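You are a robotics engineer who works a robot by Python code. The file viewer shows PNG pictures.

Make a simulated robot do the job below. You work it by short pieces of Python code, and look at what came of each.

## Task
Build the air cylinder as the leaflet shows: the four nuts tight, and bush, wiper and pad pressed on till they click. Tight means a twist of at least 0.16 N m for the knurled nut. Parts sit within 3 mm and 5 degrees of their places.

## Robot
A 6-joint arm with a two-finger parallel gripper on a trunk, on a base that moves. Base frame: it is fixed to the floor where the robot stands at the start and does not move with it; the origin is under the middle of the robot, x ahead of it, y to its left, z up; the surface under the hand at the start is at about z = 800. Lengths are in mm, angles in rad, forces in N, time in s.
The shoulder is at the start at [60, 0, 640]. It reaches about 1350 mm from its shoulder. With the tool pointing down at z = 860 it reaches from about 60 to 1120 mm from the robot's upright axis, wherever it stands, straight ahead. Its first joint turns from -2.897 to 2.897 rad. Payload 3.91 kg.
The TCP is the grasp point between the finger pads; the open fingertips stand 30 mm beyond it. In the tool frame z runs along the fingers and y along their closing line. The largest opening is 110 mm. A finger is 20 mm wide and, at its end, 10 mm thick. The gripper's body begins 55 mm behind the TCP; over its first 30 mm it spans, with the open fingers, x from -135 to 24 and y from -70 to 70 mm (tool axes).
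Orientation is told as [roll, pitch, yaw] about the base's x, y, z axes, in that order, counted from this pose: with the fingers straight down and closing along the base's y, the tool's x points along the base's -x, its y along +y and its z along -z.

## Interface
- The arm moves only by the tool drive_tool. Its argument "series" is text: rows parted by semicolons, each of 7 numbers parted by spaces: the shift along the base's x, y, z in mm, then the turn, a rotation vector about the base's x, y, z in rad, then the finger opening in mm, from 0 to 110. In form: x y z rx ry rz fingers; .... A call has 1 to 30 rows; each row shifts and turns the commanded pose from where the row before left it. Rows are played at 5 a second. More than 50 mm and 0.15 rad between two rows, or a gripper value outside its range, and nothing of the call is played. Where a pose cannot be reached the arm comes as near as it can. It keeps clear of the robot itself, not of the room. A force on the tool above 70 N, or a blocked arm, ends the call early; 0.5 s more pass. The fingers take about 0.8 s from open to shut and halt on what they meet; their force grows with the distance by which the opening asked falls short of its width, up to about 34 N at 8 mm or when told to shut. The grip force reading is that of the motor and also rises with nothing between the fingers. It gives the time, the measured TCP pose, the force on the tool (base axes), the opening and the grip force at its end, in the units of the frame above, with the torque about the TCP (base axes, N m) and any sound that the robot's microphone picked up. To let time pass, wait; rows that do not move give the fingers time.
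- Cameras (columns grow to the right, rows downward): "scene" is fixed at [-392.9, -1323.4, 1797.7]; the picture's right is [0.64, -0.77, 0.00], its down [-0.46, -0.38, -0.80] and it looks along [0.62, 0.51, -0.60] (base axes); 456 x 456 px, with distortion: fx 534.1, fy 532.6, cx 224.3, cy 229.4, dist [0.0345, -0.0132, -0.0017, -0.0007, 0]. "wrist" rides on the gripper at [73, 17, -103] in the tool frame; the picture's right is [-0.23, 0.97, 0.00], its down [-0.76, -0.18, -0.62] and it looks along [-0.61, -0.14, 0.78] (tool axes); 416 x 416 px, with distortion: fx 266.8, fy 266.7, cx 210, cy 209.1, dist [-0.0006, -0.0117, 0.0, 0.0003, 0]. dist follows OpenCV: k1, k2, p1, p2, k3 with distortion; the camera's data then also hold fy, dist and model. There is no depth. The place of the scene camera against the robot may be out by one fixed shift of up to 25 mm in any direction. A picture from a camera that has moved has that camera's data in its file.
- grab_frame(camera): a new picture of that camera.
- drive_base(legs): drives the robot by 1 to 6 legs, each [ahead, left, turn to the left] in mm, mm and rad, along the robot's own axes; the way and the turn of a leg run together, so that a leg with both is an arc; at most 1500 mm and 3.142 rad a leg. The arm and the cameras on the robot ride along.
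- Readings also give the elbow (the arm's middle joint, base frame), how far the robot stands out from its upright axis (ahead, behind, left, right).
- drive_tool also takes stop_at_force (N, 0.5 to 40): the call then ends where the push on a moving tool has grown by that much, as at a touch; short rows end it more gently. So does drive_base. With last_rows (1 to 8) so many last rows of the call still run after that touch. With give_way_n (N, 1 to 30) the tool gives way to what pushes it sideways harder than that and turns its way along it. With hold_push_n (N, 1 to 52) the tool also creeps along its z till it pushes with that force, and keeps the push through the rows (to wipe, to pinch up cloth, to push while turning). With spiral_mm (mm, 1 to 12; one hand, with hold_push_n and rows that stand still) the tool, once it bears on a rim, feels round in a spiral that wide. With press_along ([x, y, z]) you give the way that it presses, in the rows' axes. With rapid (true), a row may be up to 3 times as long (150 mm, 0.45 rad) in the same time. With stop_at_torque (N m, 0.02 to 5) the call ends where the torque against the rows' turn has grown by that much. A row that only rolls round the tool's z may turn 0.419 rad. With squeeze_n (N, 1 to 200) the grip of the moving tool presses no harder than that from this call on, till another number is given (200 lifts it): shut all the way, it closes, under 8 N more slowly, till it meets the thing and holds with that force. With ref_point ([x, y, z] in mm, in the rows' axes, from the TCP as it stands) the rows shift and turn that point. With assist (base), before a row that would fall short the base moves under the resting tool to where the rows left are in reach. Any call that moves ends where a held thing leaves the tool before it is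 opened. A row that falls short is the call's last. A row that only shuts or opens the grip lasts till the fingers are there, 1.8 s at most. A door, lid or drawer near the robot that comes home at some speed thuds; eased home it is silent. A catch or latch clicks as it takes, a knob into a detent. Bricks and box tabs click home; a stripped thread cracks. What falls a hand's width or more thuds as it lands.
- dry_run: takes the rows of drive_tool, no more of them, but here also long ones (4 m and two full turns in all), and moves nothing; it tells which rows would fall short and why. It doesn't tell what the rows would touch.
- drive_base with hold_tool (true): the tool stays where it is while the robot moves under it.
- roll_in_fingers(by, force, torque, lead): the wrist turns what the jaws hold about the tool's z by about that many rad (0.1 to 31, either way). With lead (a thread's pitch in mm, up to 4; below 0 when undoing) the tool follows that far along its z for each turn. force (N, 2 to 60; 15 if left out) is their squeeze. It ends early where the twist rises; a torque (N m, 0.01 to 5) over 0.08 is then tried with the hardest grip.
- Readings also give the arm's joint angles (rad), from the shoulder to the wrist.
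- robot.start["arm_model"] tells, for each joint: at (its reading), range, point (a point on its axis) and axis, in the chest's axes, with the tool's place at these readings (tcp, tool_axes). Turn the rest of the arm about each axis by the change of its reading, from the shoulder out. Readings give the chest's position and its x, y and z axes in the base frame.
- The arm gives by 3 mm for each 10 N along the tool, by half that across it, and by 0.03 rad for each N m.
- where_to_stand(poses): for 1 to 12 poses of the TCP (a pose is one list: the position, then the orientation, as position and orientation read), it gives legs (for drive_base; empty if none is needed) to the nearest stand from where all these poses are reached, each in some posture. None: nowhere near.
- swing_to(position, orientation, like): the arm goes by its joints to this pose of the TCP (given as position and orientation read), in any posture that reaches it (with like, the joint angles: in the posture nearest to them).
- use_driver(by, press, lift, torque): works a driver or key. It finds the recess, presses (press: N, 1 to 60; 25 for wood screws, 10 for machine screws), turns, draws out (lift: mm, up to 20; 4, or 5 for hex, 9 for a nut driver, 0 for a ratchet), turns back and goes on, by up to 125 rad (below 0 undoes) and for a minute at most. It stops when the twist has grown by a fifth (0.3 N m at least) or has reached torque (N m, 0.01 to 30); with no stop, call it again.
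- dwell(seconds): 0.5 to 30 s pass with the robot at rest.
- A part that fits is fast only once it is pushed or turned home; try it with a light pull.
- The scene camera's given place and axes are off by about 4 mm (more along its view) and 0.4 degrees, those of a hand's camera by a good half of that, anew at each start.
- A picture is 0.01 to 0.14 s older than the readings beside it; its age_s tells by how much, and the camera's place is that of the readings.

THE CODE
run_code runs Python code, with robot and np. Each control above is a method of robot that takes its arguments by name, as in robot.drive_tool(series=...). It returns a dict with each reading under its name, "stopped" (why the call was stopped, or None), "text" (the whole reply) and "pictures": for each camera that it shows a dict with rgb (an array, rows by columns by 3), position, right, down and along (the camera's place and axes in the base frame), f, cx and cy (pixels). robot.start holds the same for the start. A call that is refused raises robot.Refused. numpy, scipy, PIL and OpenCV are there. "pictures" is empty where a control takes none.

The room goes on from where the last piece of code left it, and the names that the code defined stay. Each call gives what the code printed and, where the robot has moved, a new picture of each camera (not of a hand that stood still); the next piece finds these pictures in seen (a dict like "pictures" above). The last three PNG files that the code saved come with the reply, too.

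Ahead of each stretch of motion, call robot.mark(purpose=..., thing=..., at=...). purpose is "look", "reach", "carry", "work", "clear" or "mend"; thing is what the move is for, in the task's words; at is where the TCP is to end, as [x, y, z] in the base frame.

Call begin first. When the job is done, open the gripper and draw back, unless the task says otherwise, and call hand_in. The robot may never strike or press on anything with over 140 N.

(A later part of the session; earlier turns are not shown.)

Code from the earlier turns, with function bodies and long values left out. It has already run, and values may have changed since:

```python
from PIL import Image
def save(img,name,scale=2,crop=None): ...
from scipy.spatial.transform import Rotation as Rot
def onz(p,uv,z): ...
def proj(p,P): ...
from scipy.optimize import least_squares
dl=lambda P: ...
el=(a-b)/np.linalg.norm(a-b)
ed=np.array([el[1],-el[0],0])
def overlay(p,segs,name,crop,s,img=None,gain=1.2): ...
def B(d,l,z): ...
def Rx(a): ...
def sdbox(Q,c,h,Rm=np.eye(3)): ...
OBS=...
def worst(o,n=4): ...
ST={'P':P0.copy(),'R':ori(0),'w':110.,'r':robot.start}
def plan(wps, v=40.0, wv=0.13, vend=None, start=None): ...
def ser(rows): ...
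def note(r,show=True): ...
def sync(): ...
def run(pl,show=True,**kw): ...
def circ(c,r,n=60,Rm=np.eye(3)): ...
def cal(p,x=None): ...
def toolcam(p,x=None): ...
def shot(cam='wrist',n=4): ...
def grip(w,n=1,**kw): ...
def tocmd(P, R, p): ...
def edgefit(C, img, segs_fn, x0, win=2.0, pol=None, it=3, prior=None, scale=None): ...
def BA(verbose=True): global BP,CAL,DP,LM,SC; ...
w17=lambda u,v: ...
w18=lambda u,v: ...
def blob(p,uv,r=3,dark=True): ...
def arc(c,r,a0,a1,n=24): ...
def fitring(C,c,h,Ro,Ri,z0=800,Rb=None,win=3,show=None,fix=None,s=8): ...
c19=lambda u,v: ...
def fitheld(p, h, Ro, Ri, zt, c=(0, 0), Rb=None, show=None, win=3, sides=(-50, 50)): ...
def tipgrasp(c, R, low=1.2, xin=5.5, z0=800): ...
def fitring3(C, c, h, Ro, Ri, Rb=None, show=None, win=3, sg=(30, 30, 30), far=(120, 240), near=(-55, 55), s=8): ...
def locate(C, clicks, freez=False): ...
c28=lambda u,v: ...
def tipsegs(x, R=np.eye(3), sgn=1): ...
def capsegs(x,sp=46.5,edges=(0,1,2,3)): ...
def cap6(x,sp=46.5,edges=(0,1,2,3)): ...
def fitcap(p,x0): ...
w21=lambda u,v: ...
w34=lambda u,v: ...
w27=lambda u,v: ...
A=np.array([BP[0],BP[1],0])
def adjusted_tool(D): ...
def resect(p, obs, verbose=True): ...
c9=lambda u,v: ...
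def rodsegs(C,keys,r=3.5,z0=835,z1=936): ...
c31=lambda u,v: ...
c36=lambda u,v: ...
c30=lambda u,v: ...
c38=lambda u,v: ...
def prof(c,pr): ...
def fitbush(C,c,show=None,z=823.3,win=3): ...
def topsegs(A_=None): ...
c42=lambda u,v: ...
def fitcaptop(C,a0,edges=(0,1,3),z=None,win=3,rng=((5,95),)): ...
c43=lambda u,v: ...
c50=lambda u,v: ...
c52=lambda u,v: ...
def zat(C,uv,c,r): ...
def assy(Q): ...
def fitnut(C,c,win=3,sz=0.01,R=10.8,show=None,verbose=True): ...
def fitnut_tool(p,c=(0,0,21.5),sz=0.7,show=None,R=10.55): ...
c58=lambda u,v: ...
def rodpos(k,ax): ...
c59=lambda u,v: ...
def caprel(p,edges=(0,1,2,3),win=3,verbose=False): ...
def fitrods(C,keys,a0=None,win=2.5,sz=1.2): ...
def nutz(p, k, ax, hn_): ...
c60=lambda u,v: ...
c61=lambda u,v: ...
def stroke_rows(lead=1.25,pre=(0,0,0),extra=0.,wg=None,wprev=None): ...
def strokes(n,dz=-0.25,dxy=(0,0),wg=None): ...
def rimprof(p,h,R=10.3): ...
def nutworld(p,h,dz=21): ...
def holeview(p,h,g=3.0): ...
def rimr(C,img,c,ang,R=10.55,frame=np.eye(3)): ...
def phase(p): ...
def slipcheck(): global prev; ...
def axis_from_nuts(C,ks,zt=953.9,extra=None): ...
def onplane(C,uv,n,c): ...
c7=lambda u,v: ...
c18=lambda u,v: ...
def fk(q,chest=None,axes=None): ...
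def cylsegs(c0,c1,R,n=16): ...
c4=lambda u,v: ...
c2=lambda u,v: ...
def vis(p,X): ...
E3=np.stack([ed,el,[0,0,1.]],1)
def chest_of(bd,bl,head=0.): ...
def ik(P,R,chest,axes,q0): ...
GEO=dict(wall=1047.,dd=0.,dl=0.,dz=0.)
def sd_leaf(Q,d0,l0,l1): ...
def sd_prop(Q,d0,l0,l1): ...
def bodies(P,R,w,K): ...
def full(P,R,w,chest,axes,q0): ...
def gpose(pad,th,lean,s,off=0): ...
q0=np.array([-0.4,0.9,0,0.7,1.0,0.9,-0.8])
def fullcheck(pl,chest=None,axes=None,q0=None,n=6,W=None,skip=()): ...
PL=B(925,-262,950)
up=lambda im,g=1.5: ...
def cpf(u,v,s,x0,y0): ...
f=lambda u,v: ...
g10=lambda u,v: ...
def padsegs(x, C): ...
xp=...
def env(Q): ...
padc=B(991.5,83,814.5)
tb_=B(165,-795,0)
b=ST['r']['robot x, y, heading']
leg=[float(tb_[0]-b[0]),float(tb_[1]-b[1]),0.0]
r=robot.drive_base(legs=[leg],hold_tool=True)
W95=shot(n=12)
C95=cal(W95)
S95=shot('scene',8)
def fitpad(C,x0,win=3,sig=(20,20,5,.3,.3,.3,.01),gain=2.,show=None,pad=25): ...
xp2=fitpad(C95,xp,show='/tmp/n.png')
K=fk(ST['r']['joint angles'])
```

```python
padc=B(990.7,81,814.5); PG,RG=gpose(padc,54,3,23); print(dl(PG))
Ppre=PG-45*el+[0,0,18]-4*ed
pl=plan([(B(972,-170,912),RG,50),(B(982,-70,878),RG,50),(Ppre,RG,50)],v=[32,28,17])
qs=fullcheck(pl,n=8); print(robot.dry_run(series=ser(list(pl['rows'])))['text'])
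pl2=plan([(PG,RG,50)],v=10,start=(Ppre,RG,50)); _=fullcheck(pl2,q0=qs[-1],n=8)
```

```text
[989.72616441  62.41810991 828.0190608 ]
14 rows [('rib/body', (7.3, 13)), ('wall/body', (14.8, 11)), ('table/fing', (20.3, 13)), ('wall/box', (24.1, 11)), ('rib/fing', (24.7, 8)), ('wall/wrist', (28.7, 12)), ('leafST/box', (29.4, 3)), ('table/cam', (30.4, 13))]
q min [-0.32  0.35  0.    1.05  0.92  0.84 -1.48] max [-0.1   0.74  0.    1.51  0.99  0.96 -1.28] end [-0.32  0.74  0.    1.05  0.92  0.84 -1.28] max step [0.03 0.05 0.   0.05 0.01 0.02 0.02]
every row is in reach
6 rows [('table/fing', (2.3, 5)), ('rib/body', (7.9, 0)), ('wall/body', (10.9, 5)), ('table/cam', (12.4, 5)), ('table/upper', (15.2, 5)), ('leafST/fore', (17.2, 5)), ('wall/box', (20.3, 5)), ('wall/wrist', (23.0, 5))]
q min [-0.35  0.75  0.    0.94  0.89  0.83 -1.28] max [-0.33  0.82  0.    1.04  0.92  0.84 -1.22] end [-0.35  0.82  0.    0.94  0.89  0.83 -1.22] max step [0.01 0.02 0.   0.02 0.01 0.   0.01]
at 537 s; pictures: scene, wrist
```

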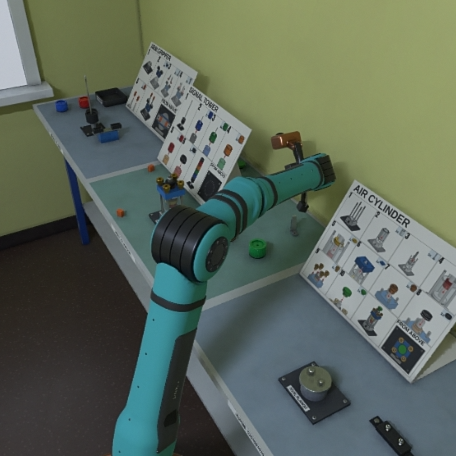

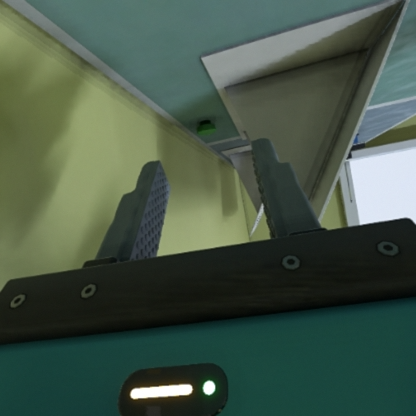

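```python
Ppre=PG-40*el+[0,0,32]-2*ed
pl=plan([(B(972,-170,925),RG,50),(B(984,-65,892),RG,50),(Ppre,RG,50)],v=[32,28,17])
qs=fullcheck(pl,n=5)
pl2=plan([(PG,RG,50)],v=10,start=(Ppre,RG,50)); _=fullcheck(pl2,q0=qs[-1],n=5)
robot.mark(purpose='reach',thing='pad',at=PG.round(1).tolist())
r=run(pl)
W96=shot(n=10); C96=cal(W96); S96=shot('scene',10)
xp3=fitpad(C96,xp2,win=5,show='/tmp/n.png',pad=55)
save(up(W96['rgb']),'/tmp/w.png',2.6,(0,110,416,416))
K=fk(r['joint angles']); sh_=np.array(r['position'])-K['tcp']; Wc_=K['p'][5]+sh_
overlay(S96,cylsegs(Wc_-65*K['a'][4],Wc_-300*K['a'][4],44)+[np.array([B(757,-126,800),B(906.4,-126,1061.5)])],'/tmp/o.png',(170,100,320,250),6.5,gain=1.4)
```

```text
14 rows [('wall/body', (12.6, 11)), ('rib/body', (13.9, 13)), ('wall/box', (22.0, 11)), ('wall/wrist', (25.7, 12)), ('wall/fing', (28.3, 11))]
q min [-0.32  0.35  0.    1.01  0.9   0.85 -1.48] max [-0.1   0.75  0.    1.51  0.98  0.96 -1.25] end [-0.32  0.75  0.    1.01  0.9   0.85 -1.25] max step [0.03 0.05 0.   0.06 0.01 0.02 0.03]
7 rows [('table/fing', (2.3, 6)), ('wall/body', (10.9, 6)), ('table/cam', (12.4, 6)), ('rib/body', (13.2, 4)), ('table/upper', (15.2, 6))]
q min [-0.35  0.76  0.    0.94  0.89  0.83 -1.25] max [-0.33  0.82  0.    1.    0.9   0.85 -1.22] end [-0.35  0.82  0.    0.94  0.89  0.83 -1.22] max step [0.01 0.01 0.   0.01 0.   0.   0.  ]
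t 540.5 P [924.3, -347.3, 858.7] o [-0.008, -0.943, 1.144] F [0.2, -0.5, 0.3] M [0.05, 0.0, 0.04] w 49.6 g 0.1 | stop: None {"joints allow a turn about the tool's z of": [4.189, -1.745]}
   meas-cmd [-1.04 -1.1  -1.32] [-0.0015 -0.0045 -0.0002]
   cam-tcp [ 924.87 -349.63  858.53] minus cmd [-0.46 -3.42 -1.49] minus reading [ 0.57 -2.33 -0.17] rot [-0.0023 -0.005  -0.0023]
pad [992.1  82.8 819.7] [ 17.15   9.7    9.72 800.  ] 60 0.12
at 541 s; pictures: scene, wrist, n.png, w.png, o.png
```

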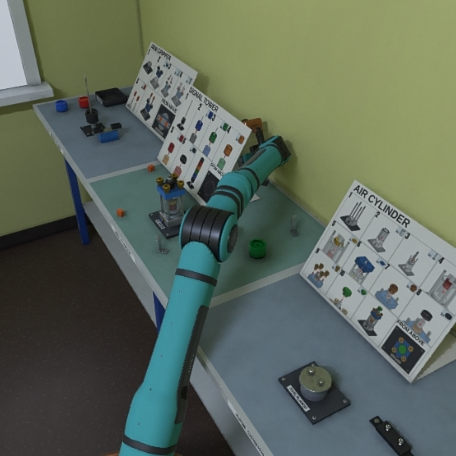

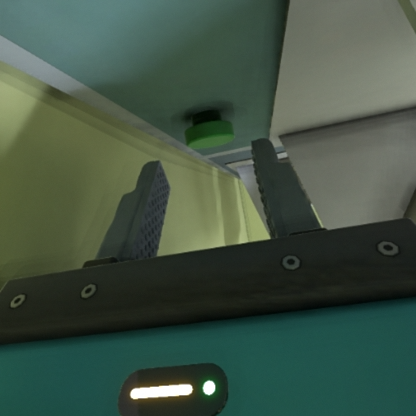

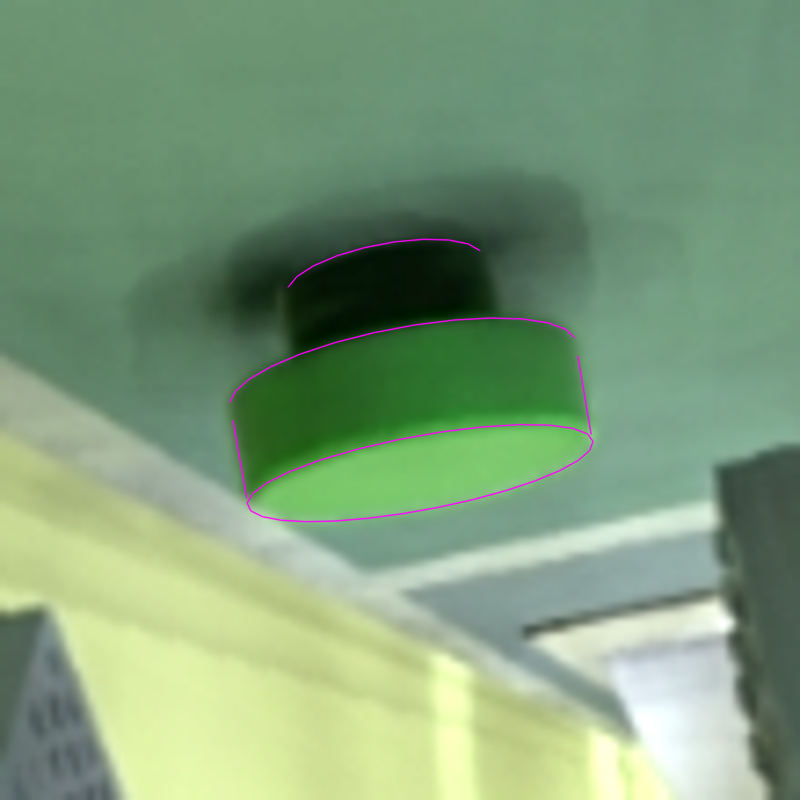

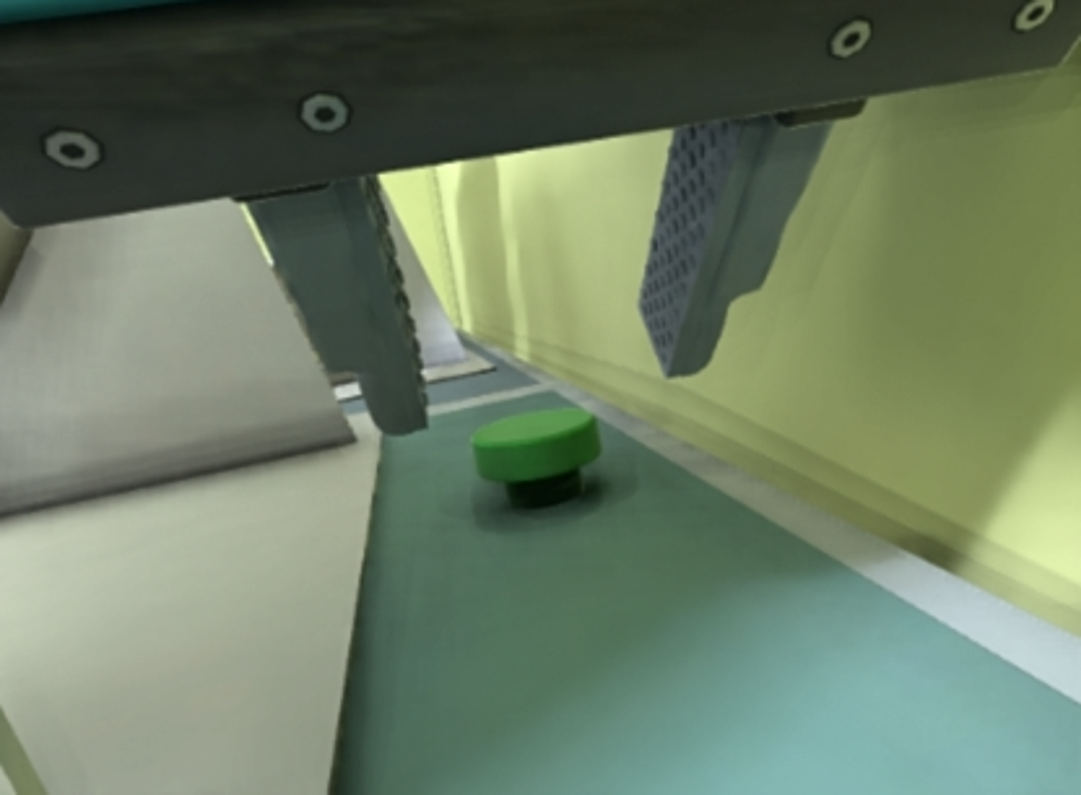

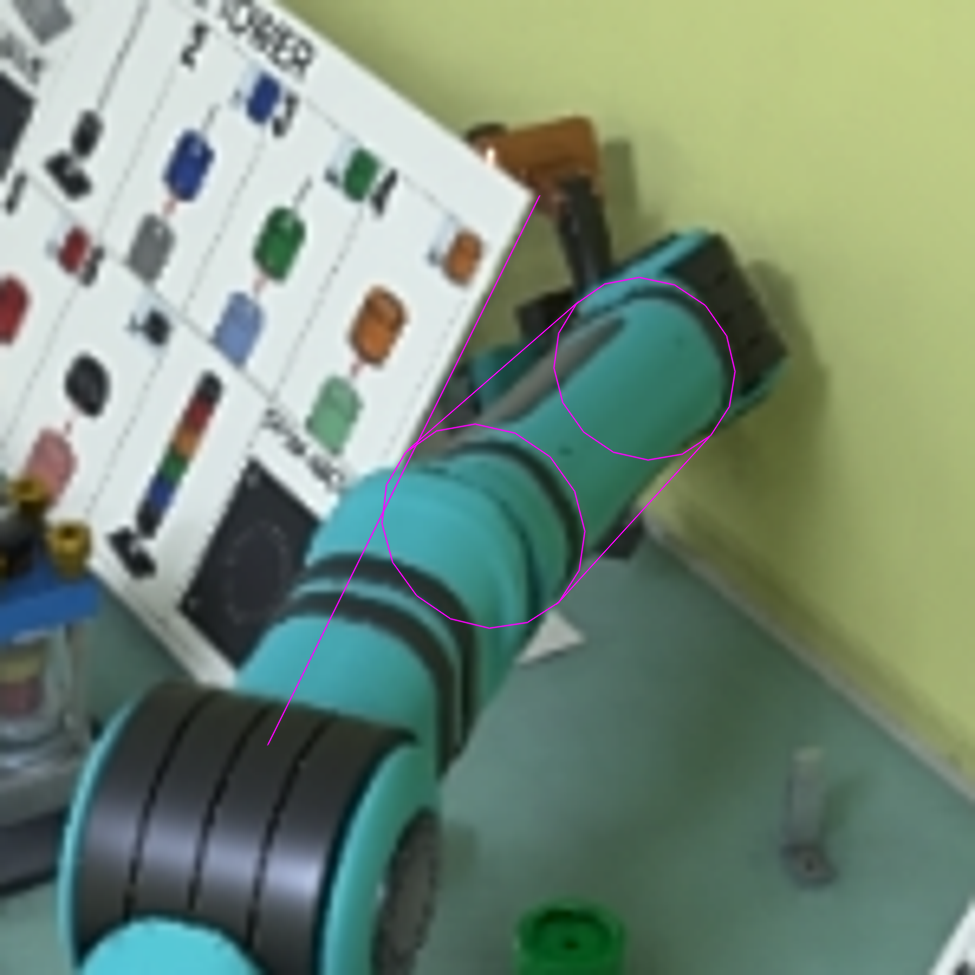

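```python
hc_=np.r_[xp3[:2],xp3[2]-xp3[4]/2]; Rt=W96['Rt']
Ptrue=hc_-Rt@np.array([1.2,0,22.5]); Pc,_=tocmd(Ptrue,None,W96); print(dl(Ptrue),dl(Pc),dl(ST['P']))
pl=plan([(Pc,None,48)],v=5); qs=fullcheck(pl,n=6)
```

```text
[991.02990758  65.28604806 828.99642706] [990.1879847   68.63641934 830.48926208] [987.72616441  22.41810991 860.0190608 ]
12 rows [('table/fing', (4.8, 11)), ('wall/body', (10.5, 11)), ('leafST/fore', (12.6, 11)), ('table/upper', (13.8, 11)), ('rib/body', (14.0, 0)), ('table/cam', (14.8, 11))]
q min [-0.36  0.75  0.    0.93  0.88  0.84 -1.25] max [-0.32  0.83  0.    1.02  0.9   0.85 -1.21] end [-0.36  0.83  0.    0.93  0.88  0.84 -1.21] max step [0.   0.01 0.   0.01 0.   0.   0.  ]
at 541 s; pictures: none, as the robot has not moved
```

```python
robot.mark(purpose='reach',thing='pad',at=Ptrue.round(1).tolist())
pl=plan([(Pc,None,48)],v=6.5)
r=run(pl,stop_at_force=4)
W97=shot(n=10); C97=cal(W97)
xp4=fitpad(C97,xp3,win=5,sig=(20,20,.3,.1,.1,.1,3),show='/tmp/n.png',pad=65)
hc_=np.r_[xp4[:2],xp4[2]-xp4[4]/2]; print('head centre in tool',(W97['Rt'].T@(hc_-W97['tcp'])).round(2))
S97=shot('scene',8); save(np.clip(S97['rgb']*1.4,0,255).astype(np.uint8),'/tmp/s.png',6.5,(170,100,320,250))
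```

```text
t 543.2 P [944.2, -306.2, 829.3] o [-0.007, -0.94, 1.14] F [0.2, 0.0, -0.4] M [0.02, -0.01, -0.01] w 48.4 g 0.0 | stop: None {"joints allow a turn about the tool's z of": [4.189, -1.745]}
   meas-cmd [-0.6  -1.99 -1.19] [-0.004  -0.0027 -0.0034]
   cam-tcp [ 944.85 -306.52  828.08] minus cmd [ 0.05 -2.31 -2.41] minus reading [ 0.65 -0.32 -1.22] rot [-0.0051 -0.0031 -0.0021]
pad [991.4  83.2 818.9] [ 17.18   9.58   9.7  799.69] 52 0.11
head centre in tool [ 1.42  0.69 21.67]
at 543 s; pictures: scene, wrist, n.png, s.png
```

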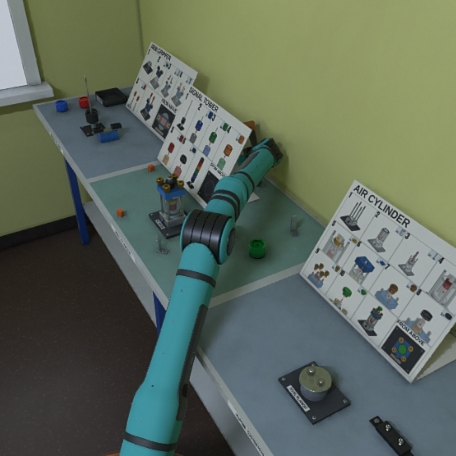

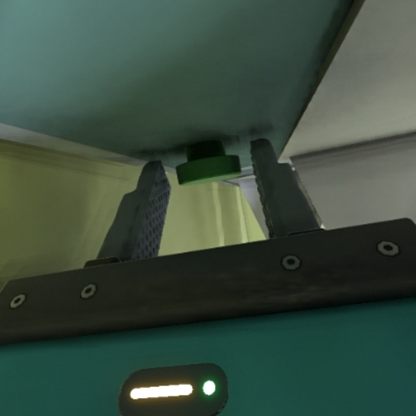

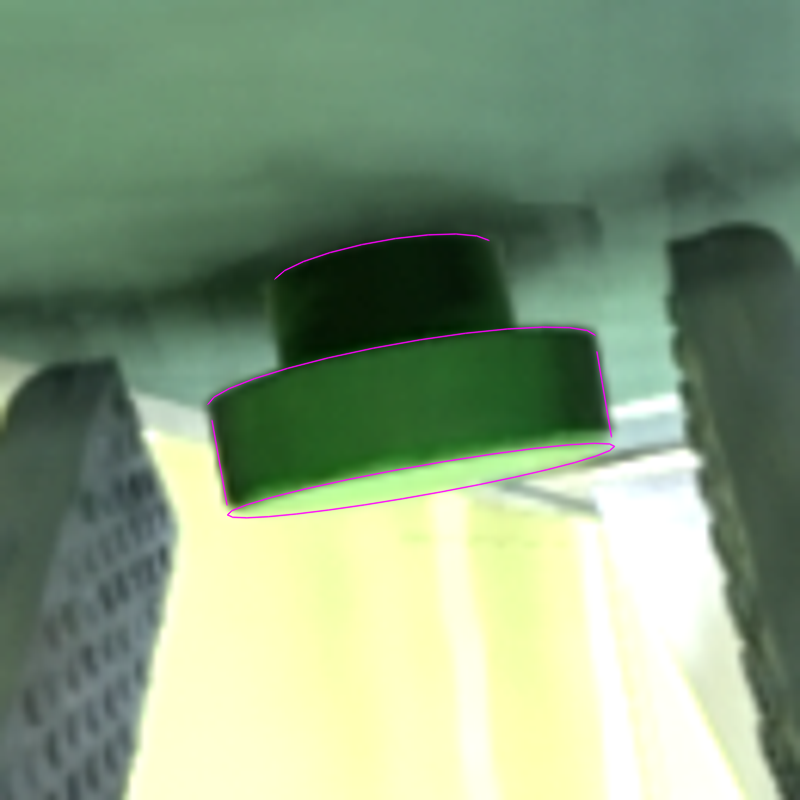

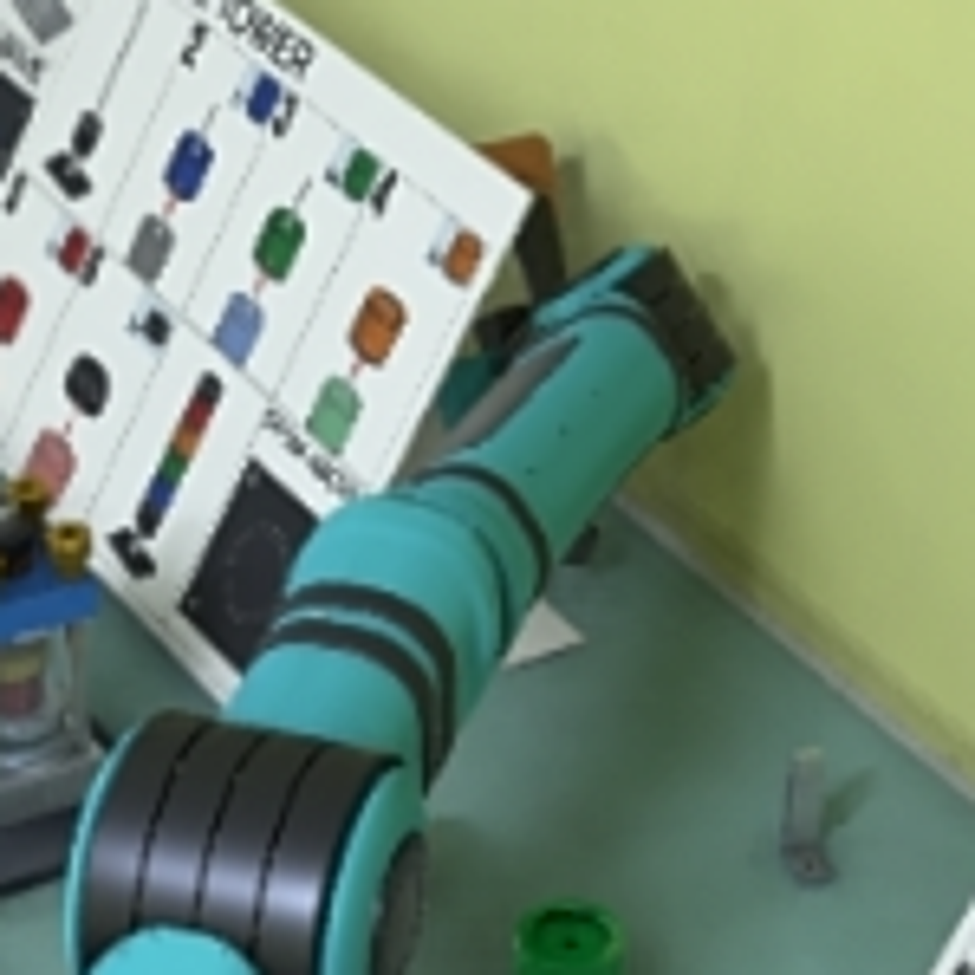

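```python
r=grip(0)
W98=shot(n=10); C98=cal(W98)
def padsegs_tool(x,T,Rv):
    # x: top centre in tool (3), tilt rotvec about two horizontal axes (2), head R, thickness, stem R, total height ; Rv: pad frame in tool frame
    Rm=Rv@Rot.from_rotvec([x[3],x[4],0]).as_matrix(); cam=Rm.T@(np.array(T['position'])-x[:3])
    S=padsegs(np.r_[0,0,0,x[5],x[6],x[7],-x[8]],{'position':cam})
    a=np.arctan2(cam[1],cam[0]); S+=[np.array([[x[7]*np.cos(a+s*1.5),x[7]*np.sin(a+s*1.5),z] for z in np.linspace(-x[8]+1,-x[6]-3,4)]) for s in (1,-1)]
    return [x[:3]+np.array(s)@Rm.T for s in S]
def fitpad_tool(p,x0,Rv,sig=(3,3,3,.05,.05,.1,.2,.2,.2),show=None,gain=2.2,win=3):
    T=toolcam(p); img=np.clip(p['rgb']*float(gain),0,255); x0=np.array(x0,float); fn=lambda x:padsegs_tool(x,T,Rv); pr=lambda x:(x-x0)/np.array(sig); sc=[1,1,1,.05,.05,1,1,1,1]
    x,n,e=edgefit(T,img,fn,x0,win=win,it=3,prior=pr,scale=sc); x,n,e=edgefit(T,img,fn,x,win=1.5,it=2,prior=pr,scale=sc)
    print('pad in tool',x.round(3),n,round(e,2))
    if show: overlay(T,fn(x),show,(155,115,265,205),8,gain=gain)
    return x
Rv=W98['Rt'].T.copy(); top0=W97['Rt'].T@(xp4[:3]-W97['tcp']); top0[1]=0
xt=fitpad_tool(W98,np.r_[top0,0,0,17.2,9.6,9.7,19.5],Rv,show='/tmp/n.png')
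```

```text
t 543.9 P [944.5, -305.9, 829.5] o [-0.005, -0.939, 1.141] F [0.0, 0.0, 1.3] M [0.0, -0.01, 0.01] w 34.7 g 33.9 | stop: None {'mean force': [0.12, 0.05, 0.09], "joints allow a turn about the tool's z of": [4.189, -1.745]}
   meas-cmd [-0.3  -1.69 -0.99] [-0.0044 -0.0012 -0.0008]
   cam-tcp [ 945.05 -306.22  828.24] minus cmd [ 0.26 -2.01 -2.25] minus reading [ 0.55 -0.32 -1.26] rot [-0.006  -0.0023 -0.0022]
pad in tool [-3.938 -0.022 23.798 -0.066  0.038 17.186  9.652 10.522 19.064] 64 0.38
at 544 s; pictures: scene, wrist, n.png
```

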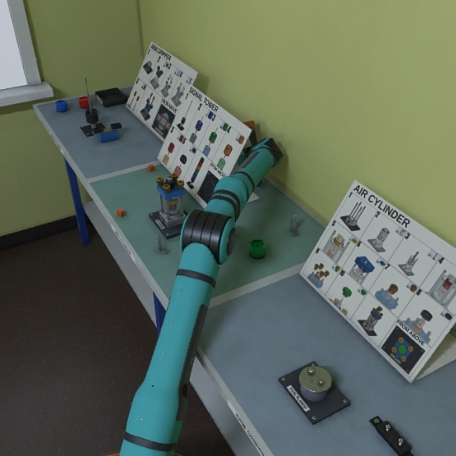

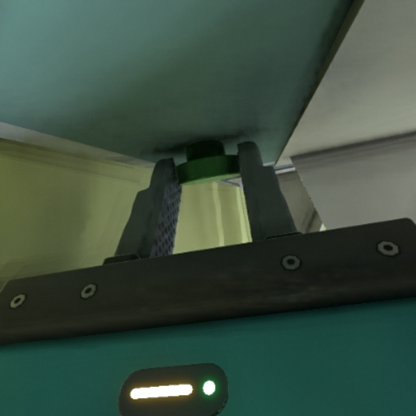

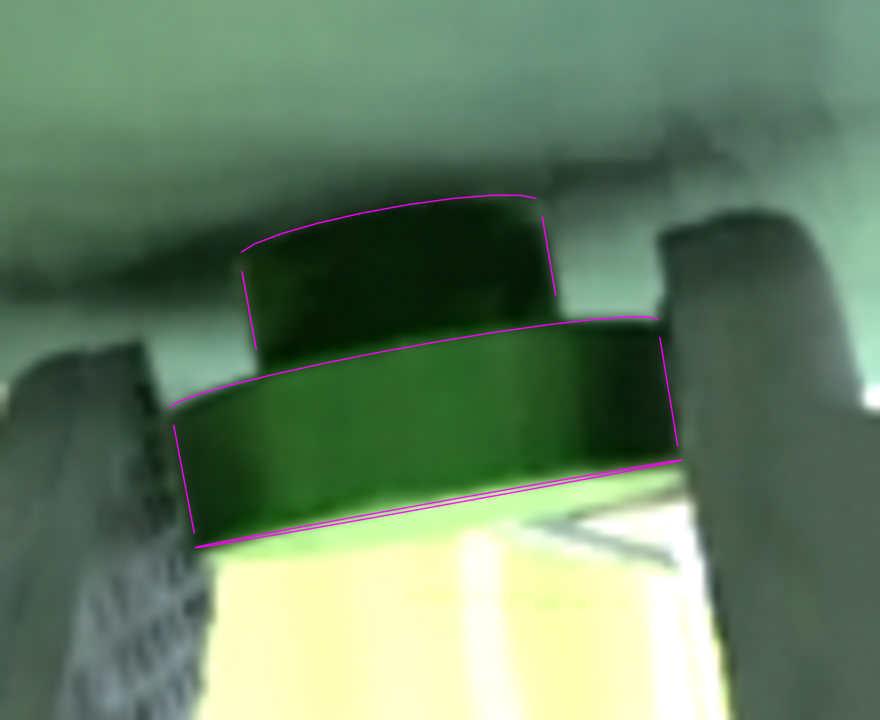

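```python
xt=fitpad_tool(W98,np.r_[top0+Rv@(el*2.5),0,0,17.5,9.9,10,20],Rv,sig=(3,3,3,.004,.004,.05,.2,.2,.2),show='/tmp/n.png',win=1.5)
padbot=lambda x:x[:3]+Rv@Rot.from_rotvec([x[3],x[4],0]).as_matrix()@np.array([0,0,-x[8]])
pb=padbot(xt); print('bottom in tool',pb)
_b0=bodies
def bodies(P,R,w,K):
    H=_b0(P,R,w,K); t=np.linspace(0,2*np.pi,20)
    pts=np.vstack([np.c_[r_*np.cos(t),r_*np.sin(t),np.full(20,z_)] for r_,z_ in ((17.5,20),(17.5,10),(10,0),(5,0),(0,0))])
    H['pad']=(P+(pb+pts@Rv.T)@R.T,0); return H
RC_=ST['R'].copy(); P0=ST['P'].copy(); Rreal=W98['Rt']
PH=np.r_[A[:2],984]-Rreal@pb+[0,0,1.5]; print(dl(PH))
pl=plan([(P0+[0,0,12]-8*el-1*ed,None,0),(P0-45*el+[0,0,36]-3*ed,None,0),(B(984,-65,895),None,0),(B(965,-180,935),None,0),(B(860,-235,1000),None,0),(PH+[0,0,22]+60*ed-45*el,None,0),(PH+[0,0,14],None,0),(PH,None,0)],v=[10,18,28,34,42,42,26,12])
qs=fullcheck(pl,W=34.7,n=9); print(robot.dry_run(series=ser(list(pl['rows'][:30])))['text'])
```

```text
pad in tool [-5.298 -0.074 23.969 -0.004  0.001 17.496  9.943 10.712 19.776] 55 0.1
bottom in tool [10.69122035  0.00549863 35.60601164]
[ 632.67863367 -127.1185022  1015.17764177]
24 rows [('table/pad', (4.8, 0)), ('table/fing', (8.7, 0)), ('wall/body', (10.8, 0)), ('assy/pad', (11.6, 23)), ('leafST/fore', (12.3, 0)), ('table/upper', (15.0, 0)), ('rib/body', (15.4, 4)), ('table/cam', (18.8, 0)), ('wall/box', (20.2, 0))]
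q min [-0.51  0.05  0.    0.93  0.85  0.68 -1.44] max [-0.15  0.82  0.    1.76  0.98  0.96 -1.12] end [-0.51  0.06  0.    1.76  0.87  0.68 -1.15] max step [0.07 0.08 0.   0.07 0.02 0.05 0.06]
every row is in reach
at 544 s; pictures: scene, wrist, n.png
```

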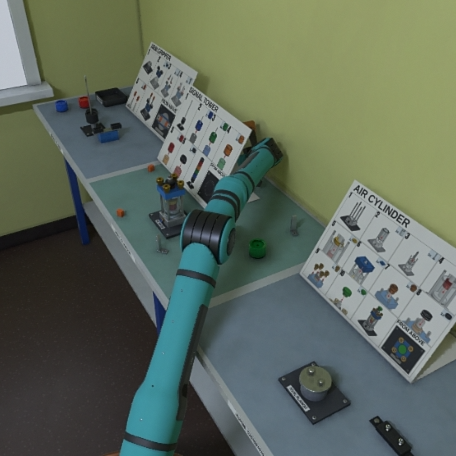

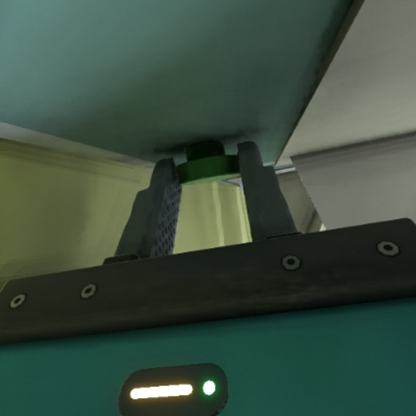

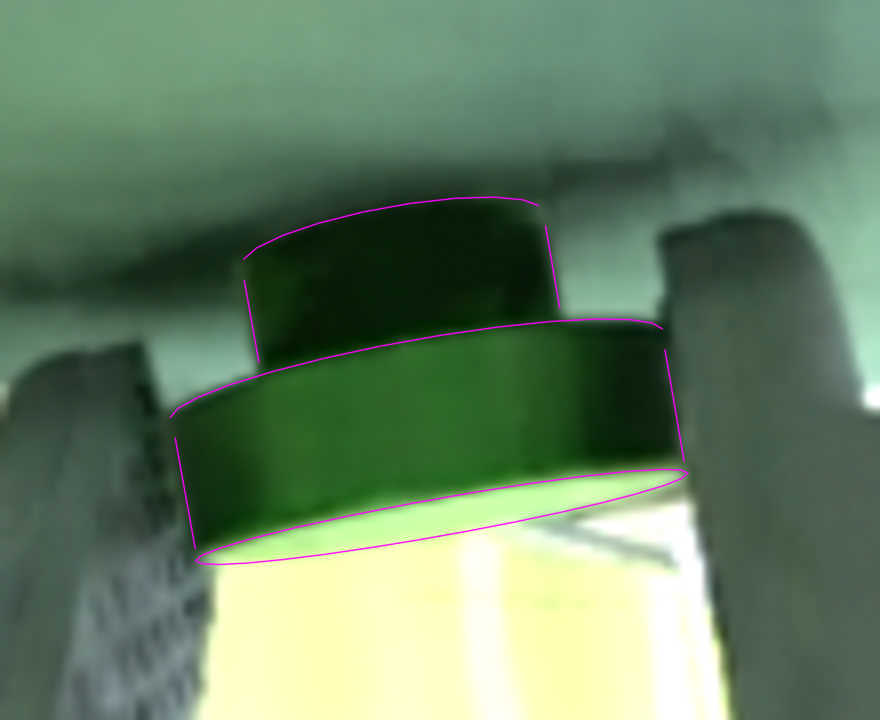

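```python
xt[:3]=[-4.8,0,22.7]; xt[3:5]=0; xt[8]=20.; pb=padbot(xt); print(pb)
PH=np.r_[A[:2],984]-Rreal@pb+[0,0,1.5]
pl=plan([(P0+[0,0,12]-8*el-1*ed,None,0),(P0-45*el+[0,0,36]-3*ed,None,0),(B(984,-65,895),None,0),(B(965,-180,935),None,0),(B(860,-235,1000),None,0),(PH+[0,0,22]+60*ed-45*el,None,0),(PH+[0,0,14],None,0),(PH,None,0)],v=[10,18,28,34,42,42,26,12])
robot.mark(purpose='carry',thing='pad',at=PH.round(1).tolist())
r=run(pl)
W99=shot(n=10); C99=cal(W99); S99=shot('scene',12)
save(up(W99['rgb'],1.2),'/tmp/w.png',5,(100,200,320,400))
u=proj(S99,np.r_[A[:2],975])[0].astype(int); save(np.clip(S99['rgb']*1.3,0,255).astype(np.uint8),'/tmp/s.png',14,(u[0]-35,u[1]-35,u[0]+35,u[1]+35))
```

```text
[11.32773471  0.09147362 34.52741755]
t 549.2 P [542.4, -352.6, 1014.9] o [-0.005, -0.939, 1.141] F [-0.1, -0.8, 0.2] M [0.02, 0.0, -0.01] w 34.7 g 33.8 | stop: None {"joints allow a turn about the tool's z of": [4.014, -1.745]}
   meas-cmd [ 1.65 -0.59 -0.15] [-0.0044 -0.0012 -0.0008]
   cam-tcp [ 540.42 -353.6  1013.81] minus cmd [-0.33 -1.59 -1.24] minus reading [-1.98 -1.   -1.09] rot [-0.0059 -0.0003 -0.0019]
at 549 s; pictures: scene, wrist, w.png, s.png
```

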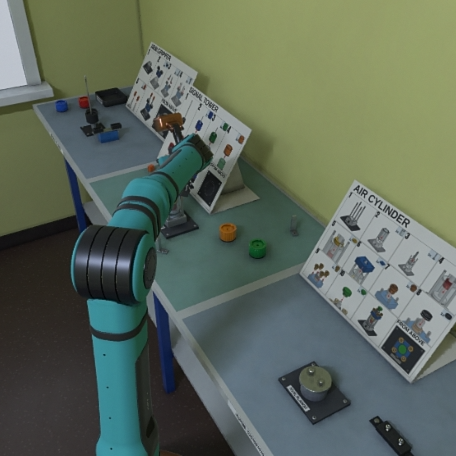

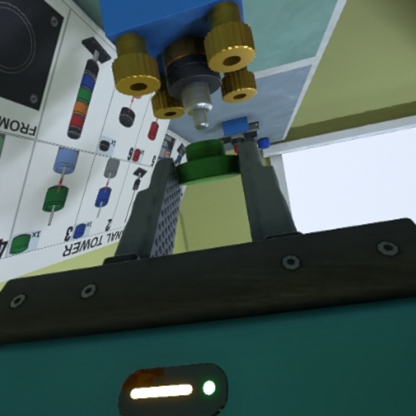

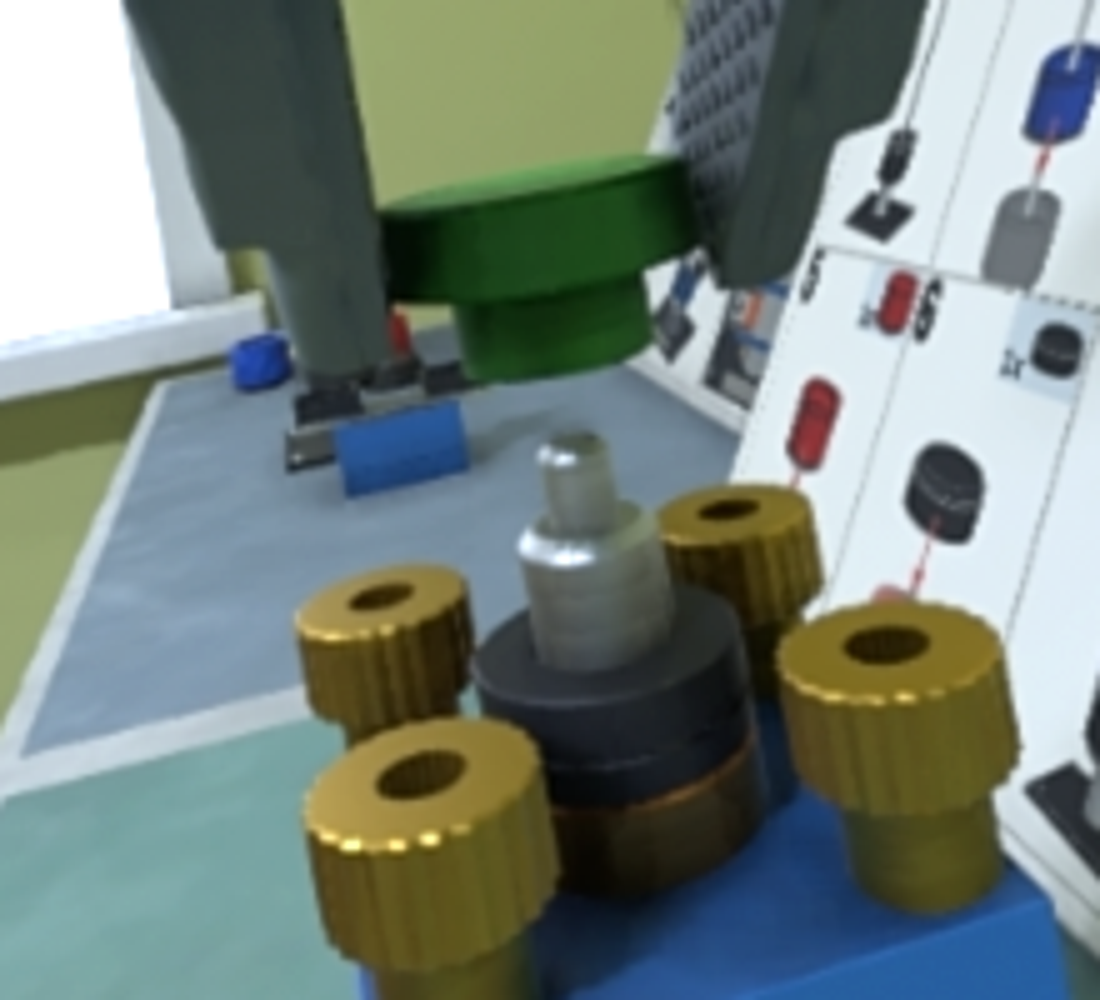

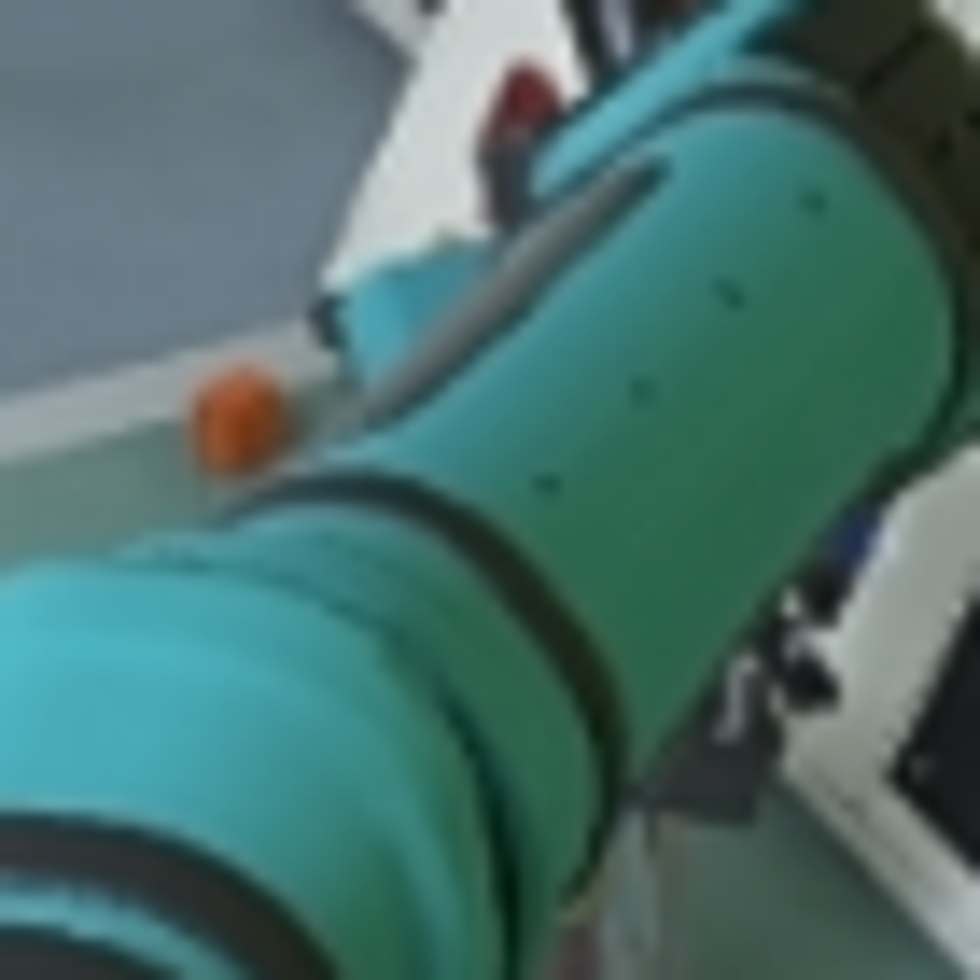

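```python
g5=lambda u,v:cpf(u,v,5,100,200)
def fitassy(C,x0,show=None,win=2.5):
    def segs(x):
        Rm=Rot.from_rotvec(x[3:6]).as_matrix(); c0=np.r_[A[:2],953.9]; S=[]
        for k in ('FL','FR','BL','BR'):
            c=np.r_[LM['rod'+k][:2],953.9]; S+=[circ(c,4.1,16)]
            if k[1]=='R': S+=[circ(c,10.55,24)]
        return [c0+x[:3]+(s-c0)@Rm.T for s in S]
    x0=np.array(x0,float); pr=lambda x:np.r_[x[:3]/5,x[3:]/0.01]
    x,n,e=edgefit(C,C['rgb'],segs,x0,win=win,it=3,prior=pr,scale=[1,1,1,.02,.02,.02]); x,n,e=edgefit(C,C['rgb'],segs,x,win=1.2,it=2,prior=pr,scale=[1,1,1,.02,.02,.02])
    print('assy off (d,l,z)',dl(x[:3]).round(2),x[3:].round(4),n,round(e,2)); return x,segs(x)
cl={'FL':g5(381,596),'BL':g5(729,509),'FR':g5(421,773),'BR':g5(887,645)}
s=least_squares(lambda x:np.concatenate([proj(C99,np.r_[LM['rod'+k][:2],953.9]+x)[0]-uv for k,uv in cl.items()]),np.zeros(3)); print(dl(s.x).round(2),s.fun.round(2))
xa,sg=fitassy(C99,np.r_[s.x,0,0,0],win=1.5)
a_=np.r_[A[:2],0]+xa[:3]
xt2=fitpad_tool(W99,xt,Rv,sig=(3,3,3,.02,.02,.03,.2,.2,.2),win=1.5,gain=1.3)
Pw=lambda p,X:p['tcp']+np.array(X)@p['Rt'].T
for x_ in (xt,xt2):
    b_=Pw(W99,padbot(x_)); print('spigot top - pad bottom (d,l,z)',dl(a_+[0,0,973.7]-b_).round(2))
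im=overlay(C99,sg+[circ(a_+[0,0,973.7],3.2,16),circ(a_+[0,0,972.9],4,16),circ(a_+[0,0,963.5],8,24),circ(a_+[0,0,951.5],15,24),np.array([a_+[0,0,975],a_+[0,0,1005]])]+[dict(p=Pw(W99,s_),c=(255,255,0)) for s_ in padsegs_tool(xt,toolcam(W99),Rv)],None,(110,40,270,200),6.5,gain=1.3)
Image.fromarray(im[::-1,::-1]).save('/tmp/o.png')
```

```text
[0.08 0.02 0.54] [ 0.07 -0.06  0.19  0.06 -0.18 -0.23 -0.01  0.25]
assy off (d,l,z) [0.06 0.13 0.35] [ 0.0004 -0.0003 -0.0026] 109 0.18
pad in tool [-5.162  0.023 23.963 -0.013  0.007 17.498  9.898 10.748 19.842] 66 0.14
spigot top - pad bottom (d,l,z) [ -0.16   1.75 -10.19]
spigot top - pad bottom (d,l,z) [-0.17  0.81 -9.9 ]
at 549 s; pictures: o.png
```

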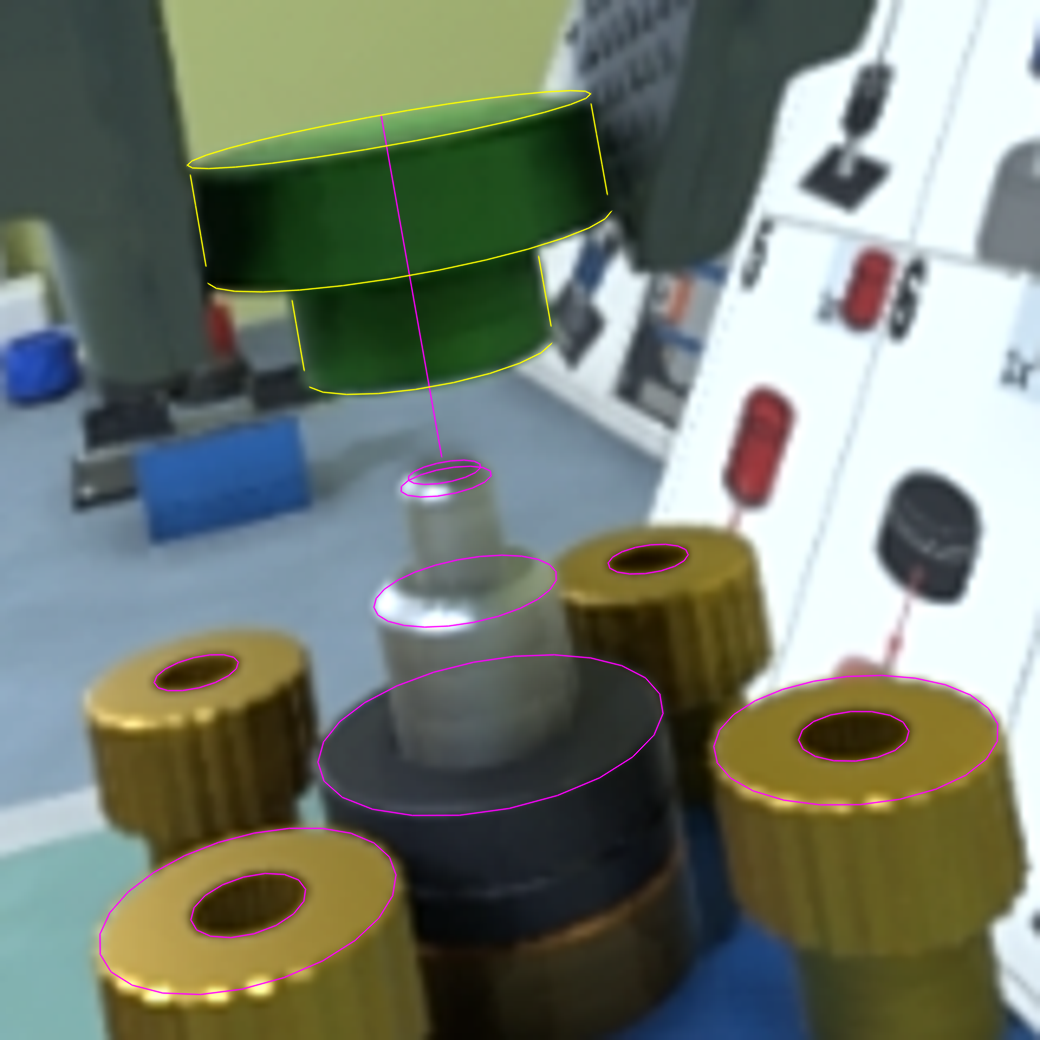

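```python
c_=1.3*el+0.05*ed
robot.mark(purpose='carry',thing='pad',at=(ST['P']+c_+[0,0,-19]).round(1).tolist())
rows=[[c_[0]*.7,c_[1]*.7,-3,0,0,0,0],[c_[0]*.3,c_[1]*.3,-3,0,0,0,0]]+[[0,0,-2,0,0,0,0]]*8
r=run(rows,stop_at_force=4)
def padview(name='/tmp/o.png'):
    p=shot(n=10); C=cal(p); s=least_squares(lambda x:np.zeros(1),[0.])
    xa_,sg=fitassy(C,np.zeros(6),win=4); a_=np.r_[A[:2],0]+xa_[:3]
    x_=fitpad_tool(p,xt,Rv,sig=(.8,.8,.8,.03,.02,.03,.1,.05,.1),win=2,gain=1.3)
    b_=Pw(p,padbot(x_)); print('pad bottom rel. axis (d,l,z)',dl(b_-a_).round(2),'tilt',np.degrees(Rot.from_matrix(p['Rt']@Rv@Rot.from_rotvec([x_[3],x_[4],0]).as_matrix()).as_rotvec()).round(1))
    im=overlay(C,sg+[circ(a_+[0,0,963.5],8,24),circ(a_+[0,0,951.5],15,24)]+[dict(p=Pw(p,s_),c=(255,255,0)) for s_ in padsegs_tool(x_,toolcam(p),Rv)],None,(130,70,290,200),6.5,gain=1.3)
    Image.fromarray(im[::-1,::-1]).save(name); save(up(p['rgb'],1.4),'/tmp/w.png',9,(160,220,270,320)); return p,x_
W100,xt3=padview()
```

```text
t 551.9 P [540.8, -351.8, 995.8] o [-0.005, -0.94, 1.139] F [-2.2, -0.5, -1.1] M [-0.02, 0.02, 0.01] w 34.7 g 33.6 | stop: stopped in row 10: the force on the tool changed by as much as was asked; the commanded pose now lies on the row's line, as far along as the tool got {"joints allow a turn about the tool's z of": [4.189, -1.745], 'heard': 'snap', 'stopped in row 10': "the force on the tool changed by as much as was asked; the commanded pose now lies on the row's line, as far along as the tool got"}
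   meas-cmd [0. 0. 0.] [0. 0. 0.]
   cam-tcp [ 541.61 -352.02  996.05] minus cmd [ 0.81 -0.22  0.25] minus reading [ 0.81 -0.22  0.25] rot [-0.0029  0.0013 -0.0009]
assy off (d,l,z) [-0.1  -0.23  1.98] [ 0.0257 -0.0003  0.0301] 93 0.25
pad in tool [-4.943 -0.015 23.654 -0.017  0.008 17.504  9.922 10.659 19.928] 60 0.17
pad bottom rel. axis (d,l,z) [  0.92   0.97 964.12] tilt [-1.   0.6 -0.1]
at 552 s; pictures: scene, wrist, o.png, w.png
```

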